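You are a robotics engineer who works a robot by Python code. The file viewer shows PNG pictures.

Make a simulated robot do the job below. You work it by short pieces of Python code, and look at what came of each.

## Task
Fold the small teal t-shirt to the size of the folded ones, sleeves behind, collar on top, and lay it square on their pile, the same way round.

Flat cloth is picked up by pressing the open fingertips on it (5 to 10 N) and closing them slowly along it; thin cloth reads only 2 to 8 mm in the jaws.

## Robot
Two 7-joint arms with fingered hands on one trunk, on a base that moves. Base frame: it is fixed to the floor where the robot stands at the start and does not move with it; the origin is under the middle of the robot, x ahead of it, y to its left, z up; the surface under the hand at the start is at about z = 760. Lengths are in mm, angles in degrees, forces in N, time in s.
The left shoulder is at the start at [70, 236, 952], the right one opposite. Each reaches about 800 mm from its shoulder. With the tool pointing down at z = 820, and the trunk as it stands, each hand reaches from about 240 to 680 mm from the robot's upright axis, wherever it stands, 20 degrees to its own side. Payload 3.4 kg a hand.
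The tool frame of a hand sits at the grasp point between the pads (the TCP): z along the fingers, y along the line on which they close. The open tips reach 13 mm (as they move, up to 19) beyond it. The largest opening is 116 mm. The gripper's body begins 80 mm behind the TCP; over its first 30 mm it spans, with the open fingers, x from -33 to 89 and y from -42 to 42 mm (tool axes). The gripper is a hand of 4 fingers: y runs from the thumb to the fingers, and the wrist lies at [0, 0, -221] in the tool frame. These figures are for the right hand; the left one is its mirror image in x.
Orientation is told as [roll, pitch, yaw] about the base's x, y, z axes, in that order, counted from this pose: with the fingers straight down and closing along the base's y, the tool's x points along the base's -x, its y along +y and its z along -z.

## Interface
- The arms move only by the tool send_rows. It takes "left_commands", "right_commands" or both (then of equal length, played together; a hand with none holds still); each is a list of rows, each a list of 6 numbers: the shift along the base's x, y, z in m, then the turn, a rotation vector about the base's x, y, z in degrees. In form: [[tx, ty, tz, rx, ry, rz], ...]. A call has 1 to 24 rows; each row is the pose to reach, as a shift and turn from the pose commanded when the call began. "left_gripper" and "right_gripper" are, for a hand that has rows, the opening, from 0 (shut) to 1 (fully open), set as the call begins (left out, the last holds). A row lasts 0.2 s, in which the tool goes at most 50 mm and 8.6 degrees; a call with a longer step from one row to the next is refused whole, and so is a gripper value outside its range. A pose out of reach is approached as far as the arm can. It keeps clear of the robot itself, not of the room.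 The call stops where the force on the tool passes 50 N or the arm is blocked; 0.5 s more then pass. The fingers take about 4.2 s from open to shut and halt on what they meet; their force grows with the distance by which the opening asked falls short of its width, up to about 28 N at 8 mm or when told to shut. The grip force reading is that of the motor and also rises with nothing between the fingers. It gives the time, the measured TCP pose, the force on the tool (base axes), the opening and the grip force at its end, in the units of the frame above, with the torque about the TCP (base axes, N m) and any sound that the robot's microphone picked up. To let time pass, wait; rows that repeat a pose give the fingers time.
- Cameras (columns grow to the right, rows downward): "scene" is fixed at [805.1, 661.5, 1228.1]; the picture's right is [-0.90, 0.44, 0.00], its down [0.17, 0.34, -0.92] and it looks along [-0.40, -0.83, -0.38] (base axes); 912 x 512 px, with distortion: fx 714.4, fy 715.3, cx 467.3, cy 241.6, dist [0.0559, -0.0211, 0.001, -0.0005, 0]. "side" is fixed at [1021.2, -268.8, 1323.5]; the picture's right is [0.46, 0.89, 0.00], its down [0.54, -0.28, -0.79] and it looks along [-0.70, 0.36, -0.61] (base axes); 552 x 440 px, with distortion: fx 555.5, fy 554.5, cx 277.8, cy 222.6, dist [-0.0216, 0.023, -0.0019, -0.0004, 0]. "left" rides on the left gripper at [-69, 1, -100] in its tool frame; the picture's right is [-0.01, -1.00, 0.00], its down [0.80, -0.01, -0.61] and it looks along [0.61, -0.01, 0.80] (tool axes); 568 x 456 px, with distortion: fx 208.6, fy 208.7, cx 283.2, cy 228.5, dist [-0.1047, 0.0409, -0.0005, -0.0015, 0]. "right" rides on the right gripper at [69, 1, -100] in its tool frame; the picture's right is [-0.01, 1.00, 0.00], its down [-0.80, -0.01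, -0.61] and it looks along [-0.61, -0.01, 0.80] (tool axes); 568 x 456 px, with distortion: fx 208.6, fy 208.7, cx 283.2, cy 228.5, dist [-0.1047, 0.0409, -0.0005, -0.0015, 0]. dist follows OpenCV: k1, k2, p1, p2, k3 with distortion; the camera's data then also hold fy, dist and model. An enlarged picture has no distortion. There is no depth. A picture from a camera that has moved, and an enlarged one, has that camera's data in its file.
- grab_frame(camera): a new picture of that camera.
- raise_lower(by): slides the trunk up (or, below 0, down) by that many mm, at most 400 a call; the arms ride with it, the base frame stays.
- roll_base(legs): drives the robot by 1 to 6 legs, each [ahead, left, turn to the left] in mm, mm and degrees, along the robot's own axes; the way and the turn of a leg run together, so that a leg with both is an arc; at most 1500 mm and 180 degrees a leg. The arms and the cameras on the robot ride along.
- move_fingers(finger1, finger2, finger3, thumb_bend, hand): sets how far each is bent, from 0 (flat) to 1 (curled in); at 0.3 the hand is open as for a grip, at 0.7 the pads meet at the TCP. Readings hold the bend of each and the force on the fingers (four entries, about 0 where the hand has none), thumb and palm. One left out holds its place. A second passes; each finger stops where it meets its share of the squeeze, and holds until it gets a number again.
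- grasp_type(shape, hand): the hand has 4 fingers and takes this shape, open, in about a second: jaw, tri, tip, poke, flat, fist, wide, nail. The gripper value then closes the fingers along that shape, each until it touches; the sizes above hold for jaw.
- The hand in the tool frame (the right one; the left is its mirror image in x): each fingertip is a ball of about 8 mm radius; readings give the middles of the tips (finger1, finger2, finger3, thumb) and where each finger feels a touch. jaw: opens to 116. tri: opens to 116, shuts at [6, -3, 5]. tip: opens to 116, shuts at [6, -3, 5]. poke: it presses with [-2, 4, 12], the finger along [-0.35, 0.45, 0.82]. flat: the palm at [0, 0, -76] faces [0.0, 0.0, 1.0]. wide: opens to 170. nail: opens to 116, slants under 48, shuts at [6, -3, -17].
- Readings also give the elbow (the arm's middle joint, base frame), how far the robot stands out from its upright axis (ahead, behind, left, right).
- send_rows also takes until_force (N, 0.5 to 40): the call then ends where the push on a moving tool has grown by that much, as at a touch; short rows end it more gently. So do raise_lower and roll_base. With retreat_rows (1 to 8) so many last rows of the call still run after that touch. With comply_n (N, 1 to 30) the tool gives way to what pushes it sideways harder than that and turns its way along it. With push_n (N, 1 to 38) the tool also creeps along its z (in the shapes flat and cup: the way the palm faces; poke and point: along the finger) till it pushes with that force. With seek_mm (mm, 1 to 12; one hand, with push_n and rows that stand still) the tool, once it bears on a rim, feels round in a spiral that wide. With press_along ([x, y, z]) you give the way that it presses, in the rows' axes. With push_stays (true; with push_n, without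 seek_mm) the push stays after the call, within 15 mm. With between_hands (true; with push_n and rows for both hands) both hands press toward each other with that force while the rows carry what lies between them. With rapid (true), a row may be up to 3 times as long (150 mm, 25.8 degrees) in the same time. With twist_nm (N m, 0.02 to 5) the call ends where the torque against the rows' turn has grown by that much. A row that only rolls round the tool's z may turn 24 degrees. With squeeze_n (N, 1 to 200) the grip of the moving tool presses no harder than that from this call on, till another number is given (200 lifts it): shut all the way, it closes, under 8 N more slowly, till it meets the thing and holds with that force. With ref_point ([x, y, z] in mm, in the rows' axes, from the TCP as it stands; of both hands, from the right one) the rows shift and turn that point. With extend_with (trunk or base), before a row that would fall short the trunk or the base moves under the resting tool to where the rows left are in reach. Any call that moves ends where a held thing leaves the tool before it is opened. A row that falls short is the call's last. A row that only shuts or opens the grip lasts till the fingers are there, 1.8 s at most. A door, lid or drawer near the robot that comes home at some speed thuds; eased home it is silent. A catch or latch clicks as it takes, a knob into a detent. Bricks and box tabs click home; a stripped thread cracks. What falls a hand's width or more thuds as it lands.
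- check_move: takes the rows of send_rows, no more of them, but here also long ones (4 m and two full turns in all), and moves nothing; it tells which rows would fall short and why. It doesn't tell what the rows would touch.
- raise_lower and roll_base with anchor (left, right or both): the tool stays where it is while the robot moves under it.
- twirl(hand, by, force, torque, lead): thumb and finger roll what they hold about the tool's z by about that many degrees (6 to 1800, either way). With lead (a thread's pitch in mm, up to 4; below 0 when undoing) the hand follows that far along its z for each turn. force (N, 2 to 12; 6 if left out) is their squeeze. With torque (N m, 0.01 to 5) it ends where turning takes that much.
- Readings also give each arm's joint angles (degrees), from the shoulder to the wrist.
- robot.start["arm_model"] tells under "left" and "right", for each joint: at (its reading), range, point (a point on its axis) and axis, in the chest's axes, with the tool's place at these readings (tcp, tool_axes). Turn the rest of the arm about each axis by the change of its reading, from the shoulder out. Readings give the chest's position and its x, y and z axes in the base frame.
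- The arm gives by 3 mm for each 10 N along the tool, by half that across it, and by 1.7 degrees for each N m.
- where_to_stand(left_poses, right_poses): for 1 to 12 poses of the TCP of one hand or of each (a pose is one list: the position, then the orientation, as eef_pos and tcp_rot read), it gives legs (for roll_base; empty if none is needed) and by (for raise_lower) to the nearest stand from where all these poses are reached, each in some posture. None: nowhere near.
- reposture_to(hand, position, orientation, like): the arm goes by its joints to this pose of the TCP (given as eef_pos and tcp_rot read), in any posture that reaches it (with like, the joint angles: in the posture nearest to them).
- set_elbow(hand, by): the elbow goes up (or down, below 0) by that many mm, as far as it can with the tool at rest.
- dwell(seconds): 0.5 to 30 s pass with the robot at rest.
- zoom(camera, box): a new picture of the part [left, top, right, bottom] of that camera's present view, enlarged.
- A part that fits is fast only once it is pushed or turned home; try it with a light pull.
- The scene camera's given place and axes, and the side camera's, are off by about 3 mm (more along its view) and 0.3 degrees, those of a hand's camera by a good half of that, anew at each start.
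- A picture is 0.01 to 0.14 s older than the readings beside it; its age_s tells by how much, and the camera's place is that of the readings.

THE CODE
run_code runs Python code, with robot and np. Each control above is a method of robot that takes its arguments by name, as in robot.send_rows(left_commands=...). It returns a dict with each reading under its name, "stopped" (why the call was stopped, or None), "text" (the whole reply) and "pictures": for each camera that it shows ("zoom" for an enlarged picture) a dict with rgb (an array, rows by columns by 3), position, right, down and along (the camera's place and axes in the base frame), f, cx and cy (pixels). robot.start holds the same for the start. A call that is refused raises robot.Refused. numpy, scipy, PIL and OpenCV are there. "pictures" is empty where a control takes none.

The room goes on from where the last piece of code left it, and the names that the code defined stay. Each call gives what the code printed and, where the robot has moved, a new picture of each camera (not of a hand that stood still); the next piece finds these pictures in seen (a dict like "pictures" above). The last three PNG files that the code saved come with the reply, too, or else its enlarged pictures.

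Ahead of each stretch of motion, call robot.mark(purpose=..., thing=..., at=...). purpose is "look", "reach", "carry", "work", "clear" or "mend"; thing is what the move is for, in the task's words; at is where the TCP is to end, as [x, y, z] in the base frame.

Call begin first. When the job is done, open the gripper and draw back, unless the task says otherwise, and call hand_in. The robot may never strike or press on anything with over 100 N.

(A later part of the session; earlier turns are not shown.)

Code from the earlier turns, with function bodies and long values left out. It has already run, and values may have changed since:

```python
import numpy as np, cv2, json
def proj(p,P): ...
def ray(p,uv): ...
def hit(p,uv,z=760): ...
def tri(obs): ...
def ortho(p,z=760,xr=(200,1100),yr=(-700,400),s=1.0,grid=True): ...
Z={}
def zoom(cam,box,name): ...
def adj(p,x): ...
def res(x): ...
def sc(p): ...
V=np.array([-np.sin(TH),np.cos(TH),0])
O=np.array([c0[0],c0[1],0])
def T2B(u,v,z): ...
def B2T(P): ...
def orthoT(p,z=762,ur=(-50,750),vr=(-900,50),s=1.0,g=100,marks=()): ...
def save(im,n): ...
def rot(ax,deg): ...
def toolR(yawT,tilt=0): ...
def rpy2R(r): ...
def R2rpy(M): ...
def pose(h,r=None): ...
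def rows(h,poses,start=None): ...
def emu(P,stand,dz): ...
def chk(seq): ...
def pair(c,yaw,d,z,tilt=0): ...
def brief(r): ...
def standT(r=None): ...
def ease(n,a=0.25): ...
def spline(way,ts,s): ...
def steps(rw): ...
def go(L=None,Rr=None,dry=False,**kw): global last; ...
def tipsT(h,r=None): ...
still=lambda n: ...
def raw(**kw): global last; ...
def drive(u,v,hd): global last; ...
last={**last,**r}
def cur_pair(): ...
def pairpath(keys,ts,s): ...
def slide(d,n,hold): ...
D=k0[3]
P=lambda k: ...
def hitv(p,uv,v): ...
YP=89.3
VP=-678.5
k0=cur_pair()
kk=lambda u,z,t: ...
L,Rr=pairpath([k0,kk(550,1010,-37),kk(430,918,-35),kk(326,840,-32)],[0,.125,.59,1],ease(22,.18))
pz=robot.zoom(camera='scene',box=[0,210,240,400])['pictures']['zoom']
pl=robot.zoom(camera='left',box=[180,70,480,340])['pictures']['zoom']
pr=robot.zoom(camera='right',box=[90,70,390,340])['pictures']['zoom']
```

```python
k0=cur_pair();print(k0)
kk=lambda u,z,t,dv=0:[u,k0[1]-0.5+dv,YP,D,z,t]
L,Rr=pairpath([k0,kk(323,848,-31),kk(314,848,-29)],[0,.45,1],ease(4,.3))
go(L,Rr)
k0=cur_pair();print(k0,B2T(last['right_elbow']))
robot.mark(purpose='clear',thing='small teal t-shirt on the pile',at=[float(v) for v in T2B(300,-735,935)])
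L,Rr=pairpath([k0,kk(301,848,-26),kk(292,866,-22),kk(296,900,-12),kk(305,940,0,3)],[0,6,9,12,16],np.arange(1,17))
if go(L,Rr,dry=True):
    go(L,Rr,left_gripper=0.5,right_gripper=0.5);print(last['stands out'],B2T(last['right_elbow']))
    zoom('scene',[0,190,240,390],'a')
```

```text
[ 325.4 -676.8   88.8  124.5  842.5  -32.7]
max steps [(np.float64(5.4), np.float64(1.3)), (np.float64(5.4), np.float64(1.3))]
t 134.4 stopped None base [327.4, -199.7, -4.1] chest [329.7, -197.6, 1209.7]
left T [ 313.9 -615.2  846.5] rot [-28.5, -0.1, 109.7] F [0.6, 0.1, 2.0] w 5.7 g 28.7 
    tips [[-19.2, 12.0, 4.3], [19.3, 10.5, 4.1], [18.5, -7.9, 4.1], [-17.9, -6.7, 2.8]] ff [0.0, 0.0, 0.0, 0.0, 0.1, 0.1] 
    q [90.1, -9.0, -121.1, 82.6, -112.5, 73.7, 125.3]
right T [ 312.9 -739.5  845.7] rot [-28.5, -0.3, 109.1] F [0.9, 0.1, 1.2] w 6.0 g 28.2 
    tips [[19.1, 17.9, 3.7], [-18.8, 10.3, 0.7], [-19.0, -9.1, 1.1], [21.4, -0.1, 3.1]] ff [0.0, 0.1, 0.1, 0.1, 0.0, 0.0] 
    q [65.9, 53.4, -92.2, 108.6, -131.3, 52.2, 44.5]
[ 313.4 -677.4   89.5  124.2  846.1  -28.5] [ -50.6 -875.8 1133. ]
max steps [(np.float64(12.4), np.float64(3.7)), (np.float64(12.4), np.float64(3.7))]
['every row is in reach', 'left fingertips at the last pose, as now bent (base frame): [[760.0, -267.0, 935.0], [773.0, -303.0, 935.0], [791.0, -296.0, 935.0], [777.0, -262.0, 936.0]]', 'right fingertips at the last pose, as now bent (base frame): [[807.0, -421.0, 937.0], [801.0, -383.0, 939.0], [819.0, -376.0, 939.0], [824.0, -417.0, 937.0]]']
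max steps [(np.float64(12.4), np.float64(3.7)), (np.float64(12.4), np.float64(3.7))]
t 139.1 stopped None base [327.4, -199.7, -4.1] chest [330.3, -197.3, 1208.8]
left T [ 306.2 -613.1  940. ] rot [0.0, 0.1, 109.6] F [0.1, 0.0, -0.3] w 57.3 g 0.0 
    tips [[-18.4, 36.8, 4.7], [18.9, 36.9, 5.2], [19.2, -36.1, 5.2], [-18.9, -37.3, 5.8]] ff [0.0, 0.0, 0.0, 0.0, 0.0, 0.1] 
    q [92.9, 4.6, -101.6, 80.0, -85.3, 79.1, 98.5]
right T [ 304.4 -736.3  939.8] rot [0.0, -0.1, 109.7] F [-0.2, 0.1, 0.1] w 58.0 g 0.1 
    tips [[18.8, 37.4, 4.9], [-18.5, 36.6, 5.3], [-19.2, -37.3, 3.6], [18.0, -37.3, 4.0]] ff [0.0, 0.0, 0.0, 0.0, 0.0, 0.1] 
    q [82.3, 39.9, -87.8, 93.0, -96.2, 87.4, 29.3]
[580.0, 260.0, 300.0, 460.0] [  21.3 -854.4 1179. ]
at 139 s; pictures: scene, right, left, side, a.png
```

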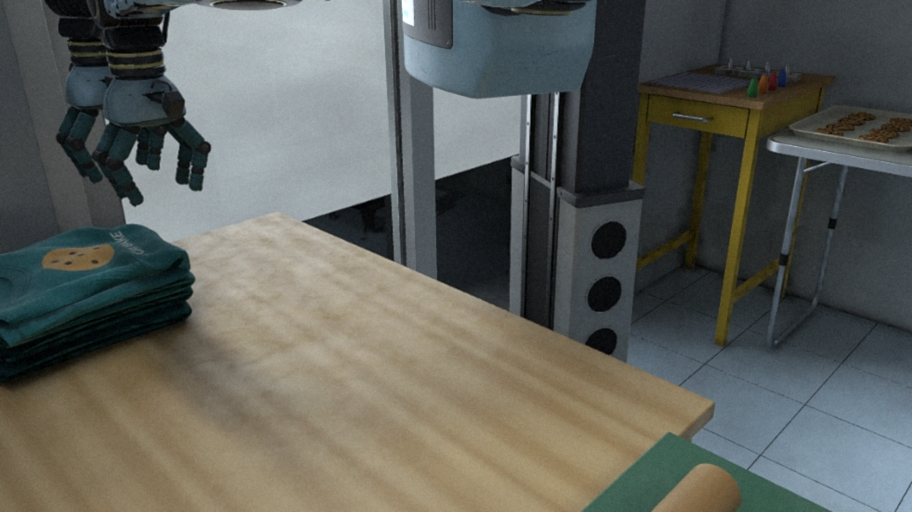

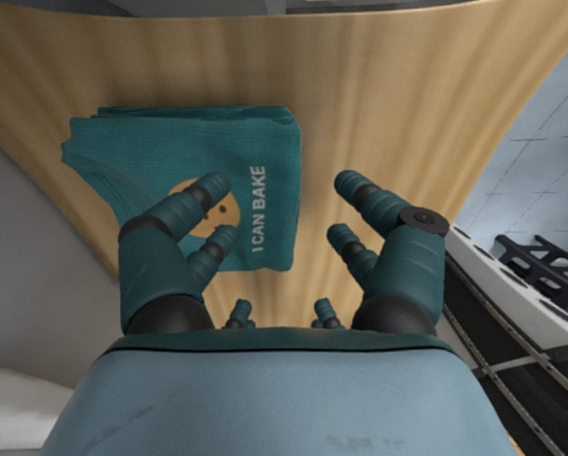

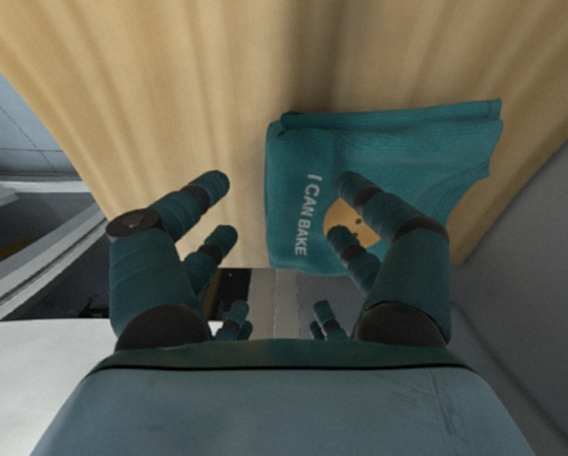

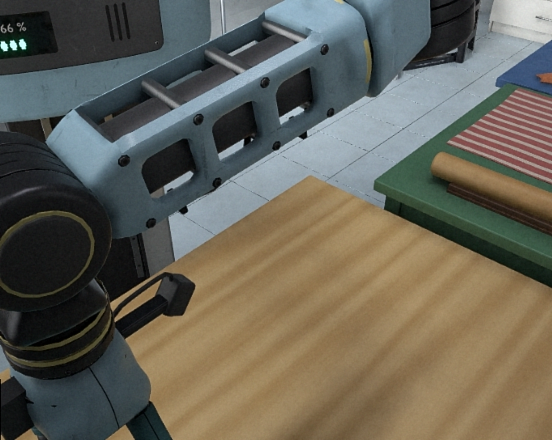

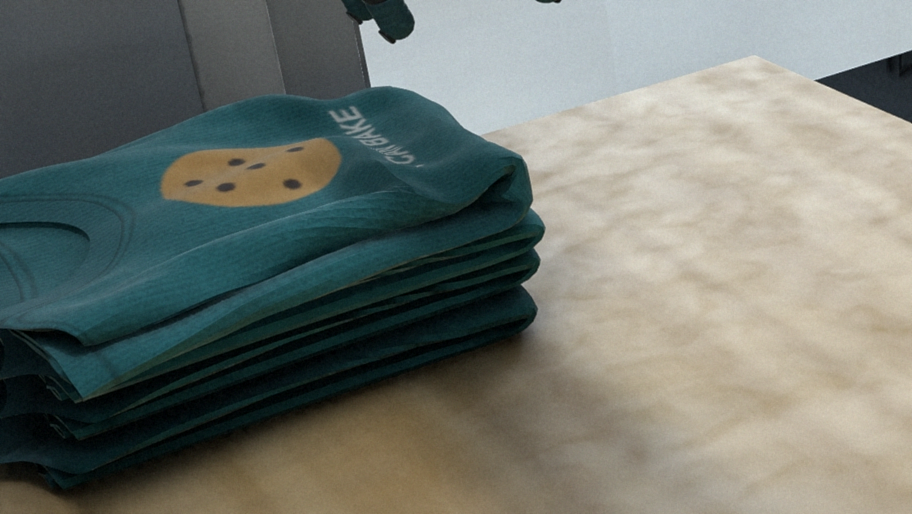

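```python
pl=zoom('left',[250,80,520,297],'fl');pr=zoom('right',[50,85,320,302],'fr');Z['fs']=Z['a']
save(np.hstack([cv2.resize(q['rgb'],None,fx=1.3,fy=1.3,interpolation=cv2.INTER_CUBIC) for q in (pl,pr)]),'hb')
save(np.hstack([orthoT(pl,835,(250,570),(-810,-550),2.5,20),orthoT(pr,835,(250,570),(-810,-550),2.5,20)]),'ho')
save(np.hstack([pl['rgb'],pr['rgb']]),'hraw')
```

```text
at 139 s; pictures: hb.png, ho.png, hraw.png
```

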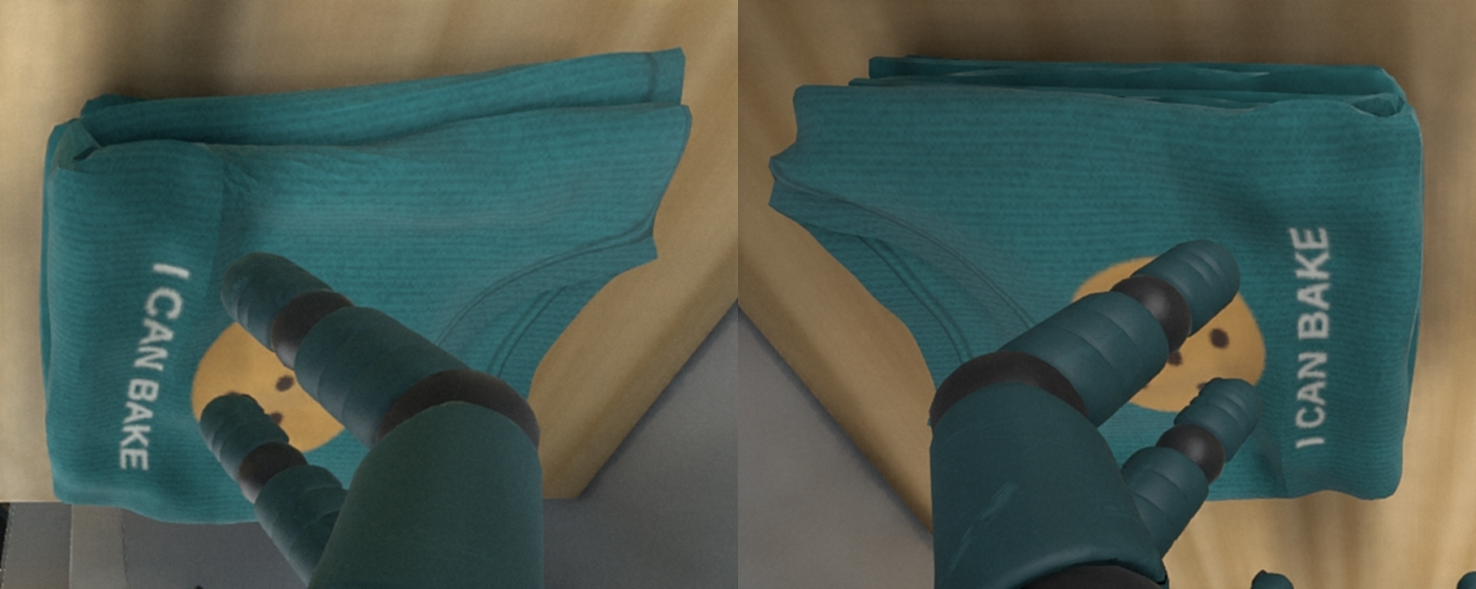

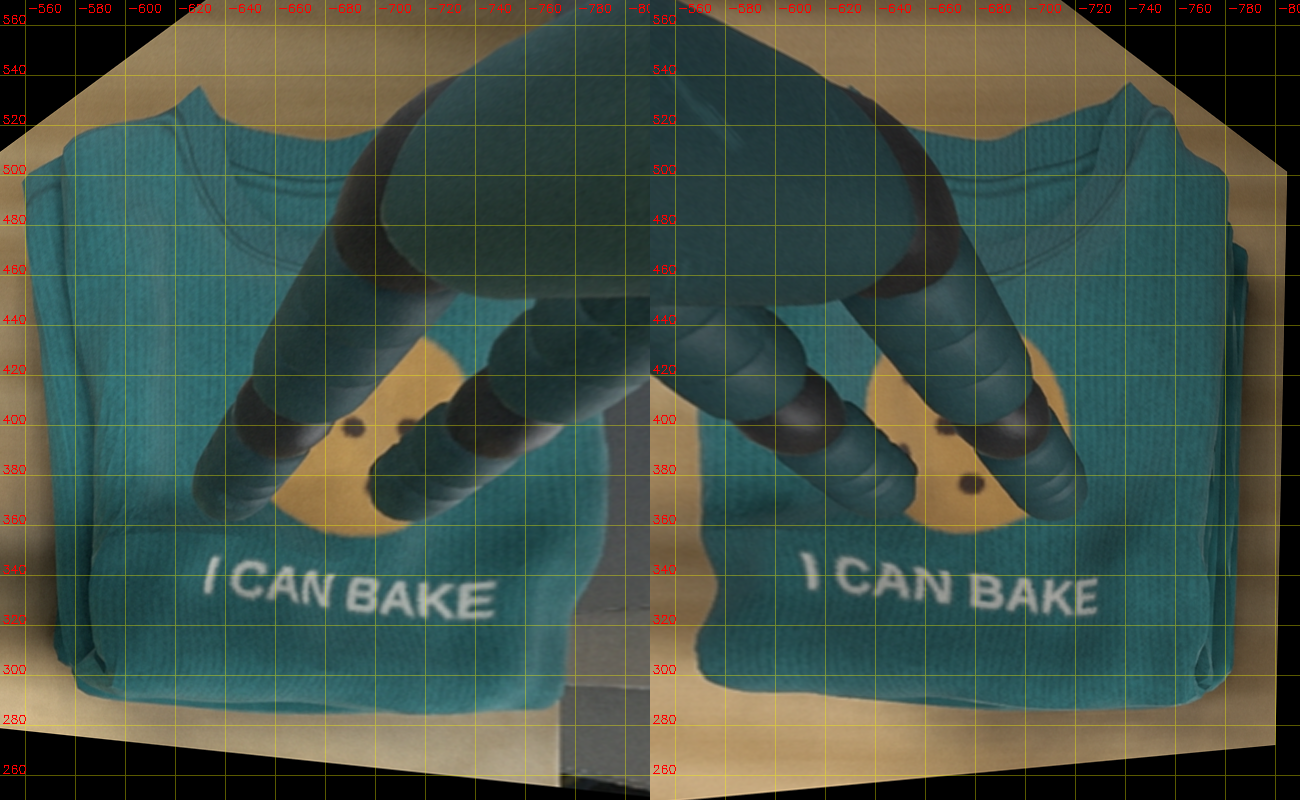

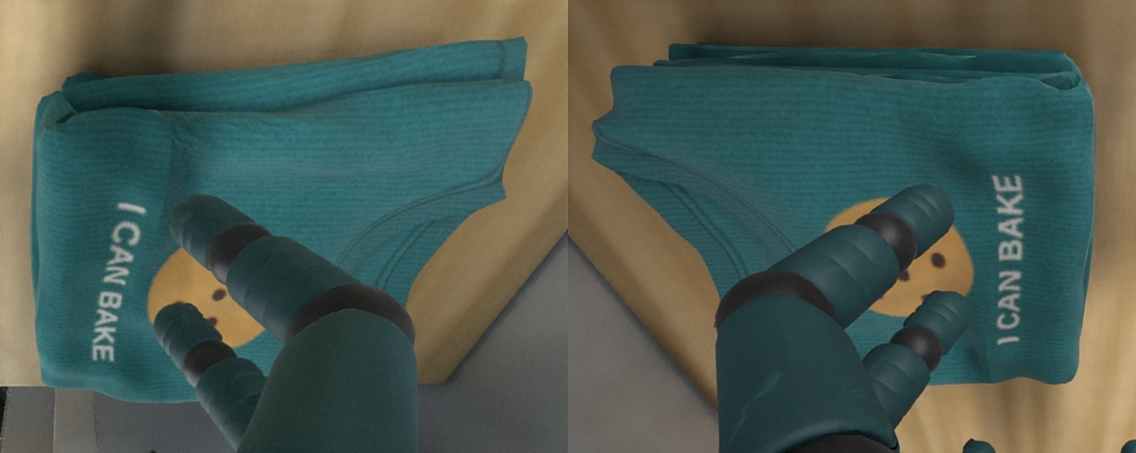

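```python
fs=sc(Z['fs'])
T={'chipC':[(pl,(219,295)),(pr,(903-568,275)),(fs,(255,166))],
'chipLow':[(pr,(937-568,260)),(fs,(295,149))],
'I':[(pl,(131,209)),(pr,(1008-568,340))],
'E':[(pl,(103,355)),(pr,(1008-568,182)),(fs,(343,114))],
'collarR':[(pr,(592-568,158)),],
'shoulderL':[(pl,(529,83)),(fs,(84,345))],
'hemL':[(pl,(524,37)),(fs,(79,400))],
'foldL':[(pl,(60,95)),(fs,(520,160))]}
for k,o in T.items():
    if len(o)>1:
        X,r=tri(o);print(k,B2T(X),r)
print('pile chip before',B2T(tri([(Z['pile1'],(302,264)),(Z['pile2'],(298,276)),(sc(Z['z1']),(283,197))])[0]))
print('pile collarL',B2T(tri([(Z['pile1'],(452,362)),(Z['pile2'],(192,391))])[0]))
```

```text
chipC [ 391.6 -679.3  851.3] [array([-0.7, -1. ]), array([ 0.6, -0.1]), array([-1.8, -0.9])]
chipLow [ 369.9 -687.8  850.6] [array([2.8, 0.6]), array([-3.3,  0.2])]
I [ 338.  -628.3  850.6] [array([0.9, 0.1]), array([ 0.8, -0.1])]
E [ 328.8 -729.8  846.6] [array([-0.3, -1.7]), array([ 1. , -0.5]), array([-1.9, -1.5])]
shoulderL [ 504.3 -573.9  838.3] [array([-6.9, -4.5]), array([-7.4, -4. ])]
hemL [ 512.1 -559.8  819.1] [array([-1.2, -0.7]), array([-1.2, -0.6])]
foldL [ 303.3 -576.3  857.6] [array([-0.5, -0.2]), array([-0.4,  0. ])]
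pile chip before [ 395.4 -672.   813.9]
pile collarL [ 537.1 -623.5  806.4]
at 139 s; pictures: none, as the robot has not moved
```

```python
k0=cur_pair()
robot.mark(purpose='clear',thing='folded t-shirt on the pile',at=[float(v) for v in T2B(270,-610,1040)])
s=ease(10,.3)
L=spline([pose('left'),(T2B(320,-420,1040),toolR(72))],[0,1],s);Rr=spline([pose('right'),(T2B(270,-610,1040),toolR(72))],[0,1],s)
if go(L,Rr,dry=True):
    go(L,Rr,left_gripper=1,right_gripper=1);print(last['stands out'],B2T(last['right_elbow']))
    p=zoom('right',[40,0,340,240],'a')
    save(np.hstack([orthoT(p,838,(250,570),(-810,-540),2.2,20),orthoT(Z['pile2'],812,(250,570),(-810,-540),2.2,20)]),'b')
    zoom('scene',[0,200,240,400],'c')
```

```text
max steps [(np.float64(31.1), np.float64(2.5)), (np.float64(23.6), np.float64(2.5))]
['every row is in reach', 'left fingertips at the last pose, as now bent (base frame): [[686.0, -78.0, 1034.0], [687.0, -116.0, 1034.0], [761.0, -113.0, 1034.0], [760.0, -75.0, 1034.0]]', 'right fingertips at the last pose, as now bent (base frame): [[705.0, -311.0, 1036.0], [704.0, -273.0, 1035.0], [778.0, -270.0, 1036.0], [779.0, -307.0, 1037.0]]']
max steps [(np.float64(31.1), np.float64(2.5)), (np.float64(23.6), np.float64(2.5))]
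t 142.4 stopped None base [327.4, -199.7, -4.1] chest [329.9, -195.9, 1208.3]
left T [ 321.  -420.  1039.1] rot [0.2, 0.2, 92.2] F [-0.4, -0.4, -0.4] w 114.3 g 0.0 
    tips [[-18.6, 66.0, 3.8], [19.5, 65.6, 3.3], [19.2, -66.1, 3.9], [-18.6, -65.8, 4.3]] ff [0.0, 0.1, 0.0, 0.0, 0.0, 0.1] 
    q [106.0, 46.1, -96.7, 120.4, -78.0, 88.5, 79.9]
right T [ 270.2 -609.8 1040.3] rot [-0.2, 0.4, 92.3] F [0.1, 0.0, 0.2] w 116.0 g 0.2 
    tips [[18.9, 65.8, 5.1], [-19.4, 67.7, 4.5], [-19.3, -67.0, 4.8], [18.1, -65.4, 4.6]] ff [0.0, 0.0, 0.0, 0.0, 0.0, 0.1] 
    q [90.7, 30.0, -81.2, 106.7, -87.2, 98.9, 70.4]
[500.0, 260.0, 480.0, 410.0] [  61.1 -827.5 1216. ]
at 142 s; pictures: scene, right, left, side, a.png, b.png, c.png
```

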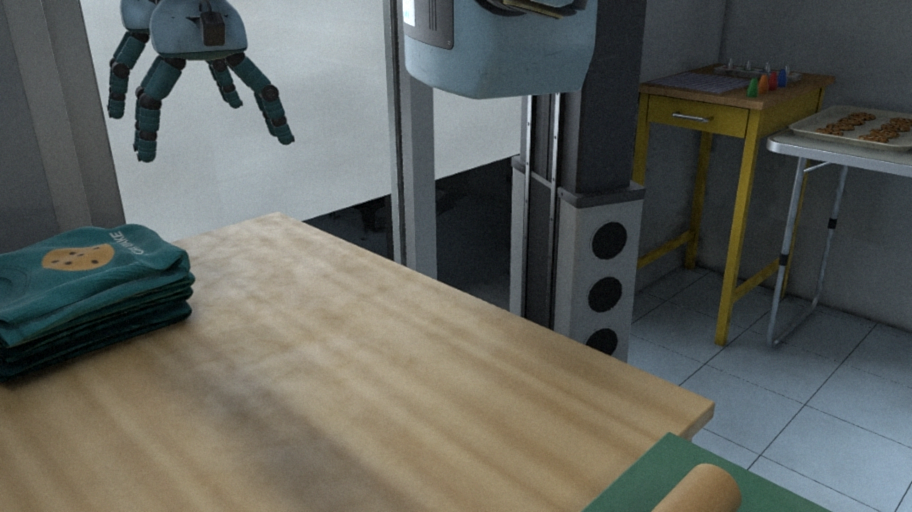

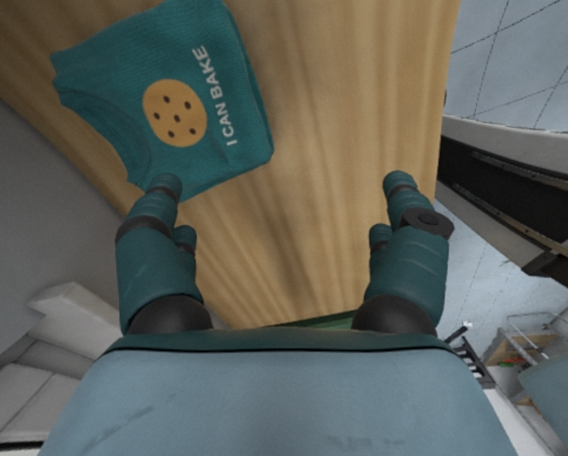

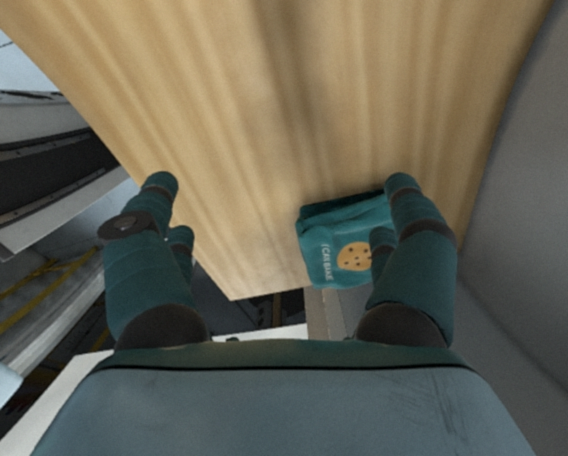

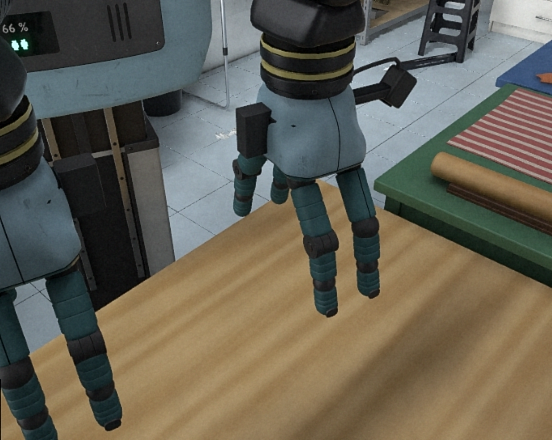

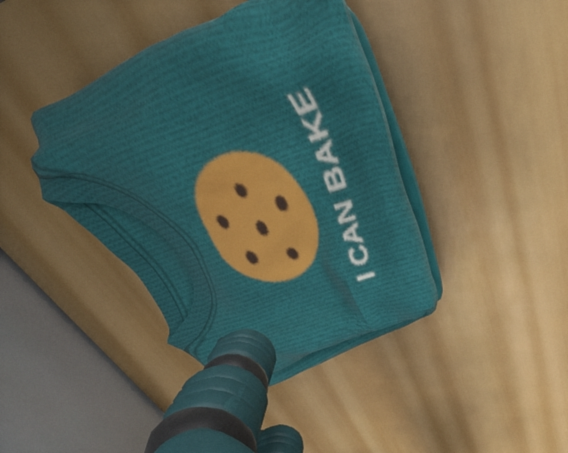

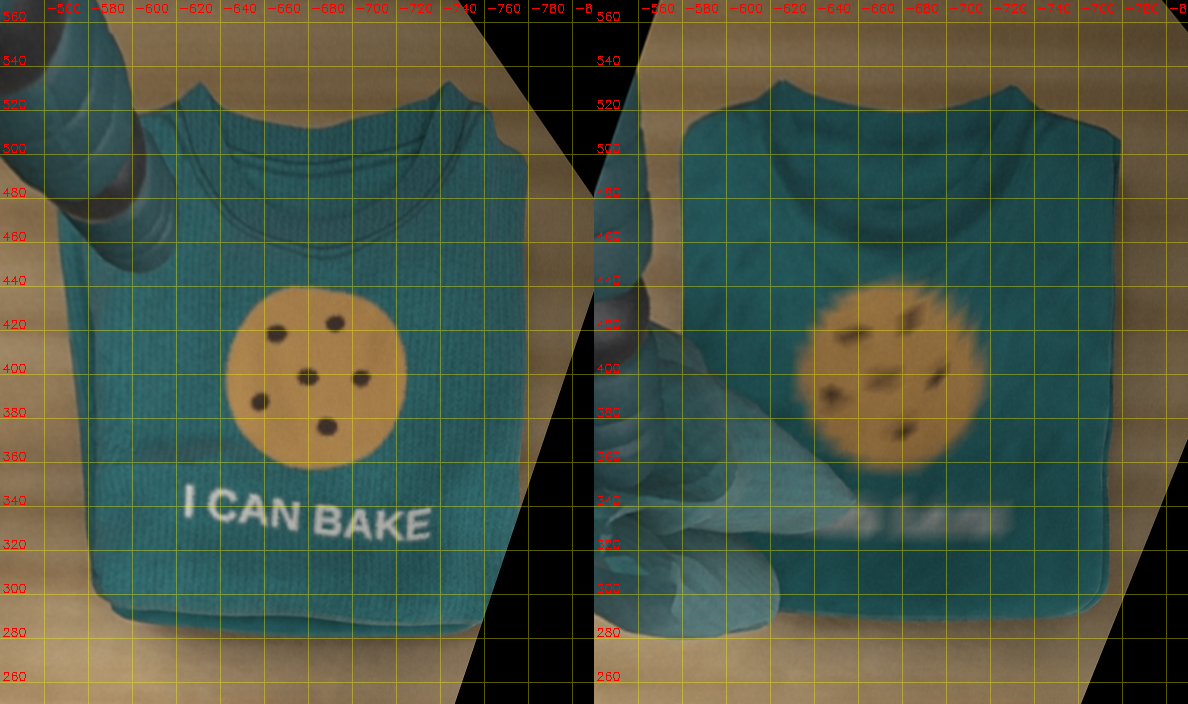

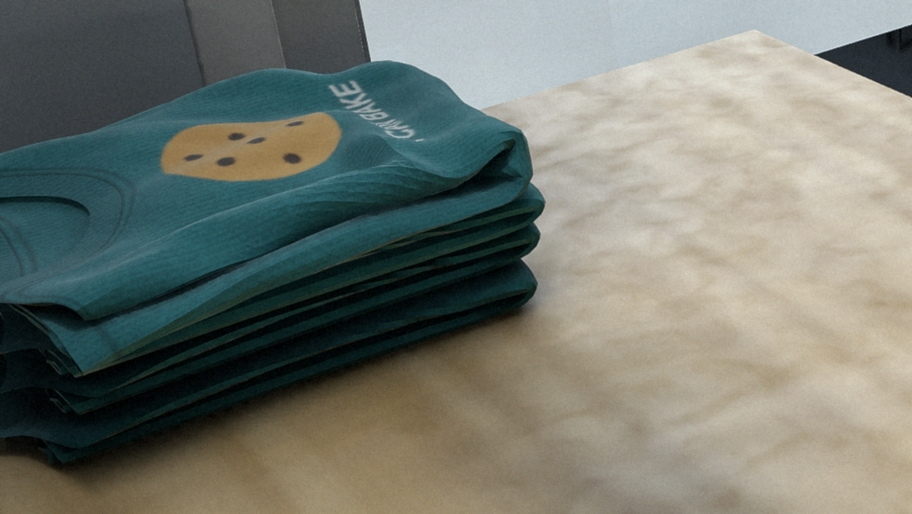

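Request:
hand_in()

```text
Handed in.
```

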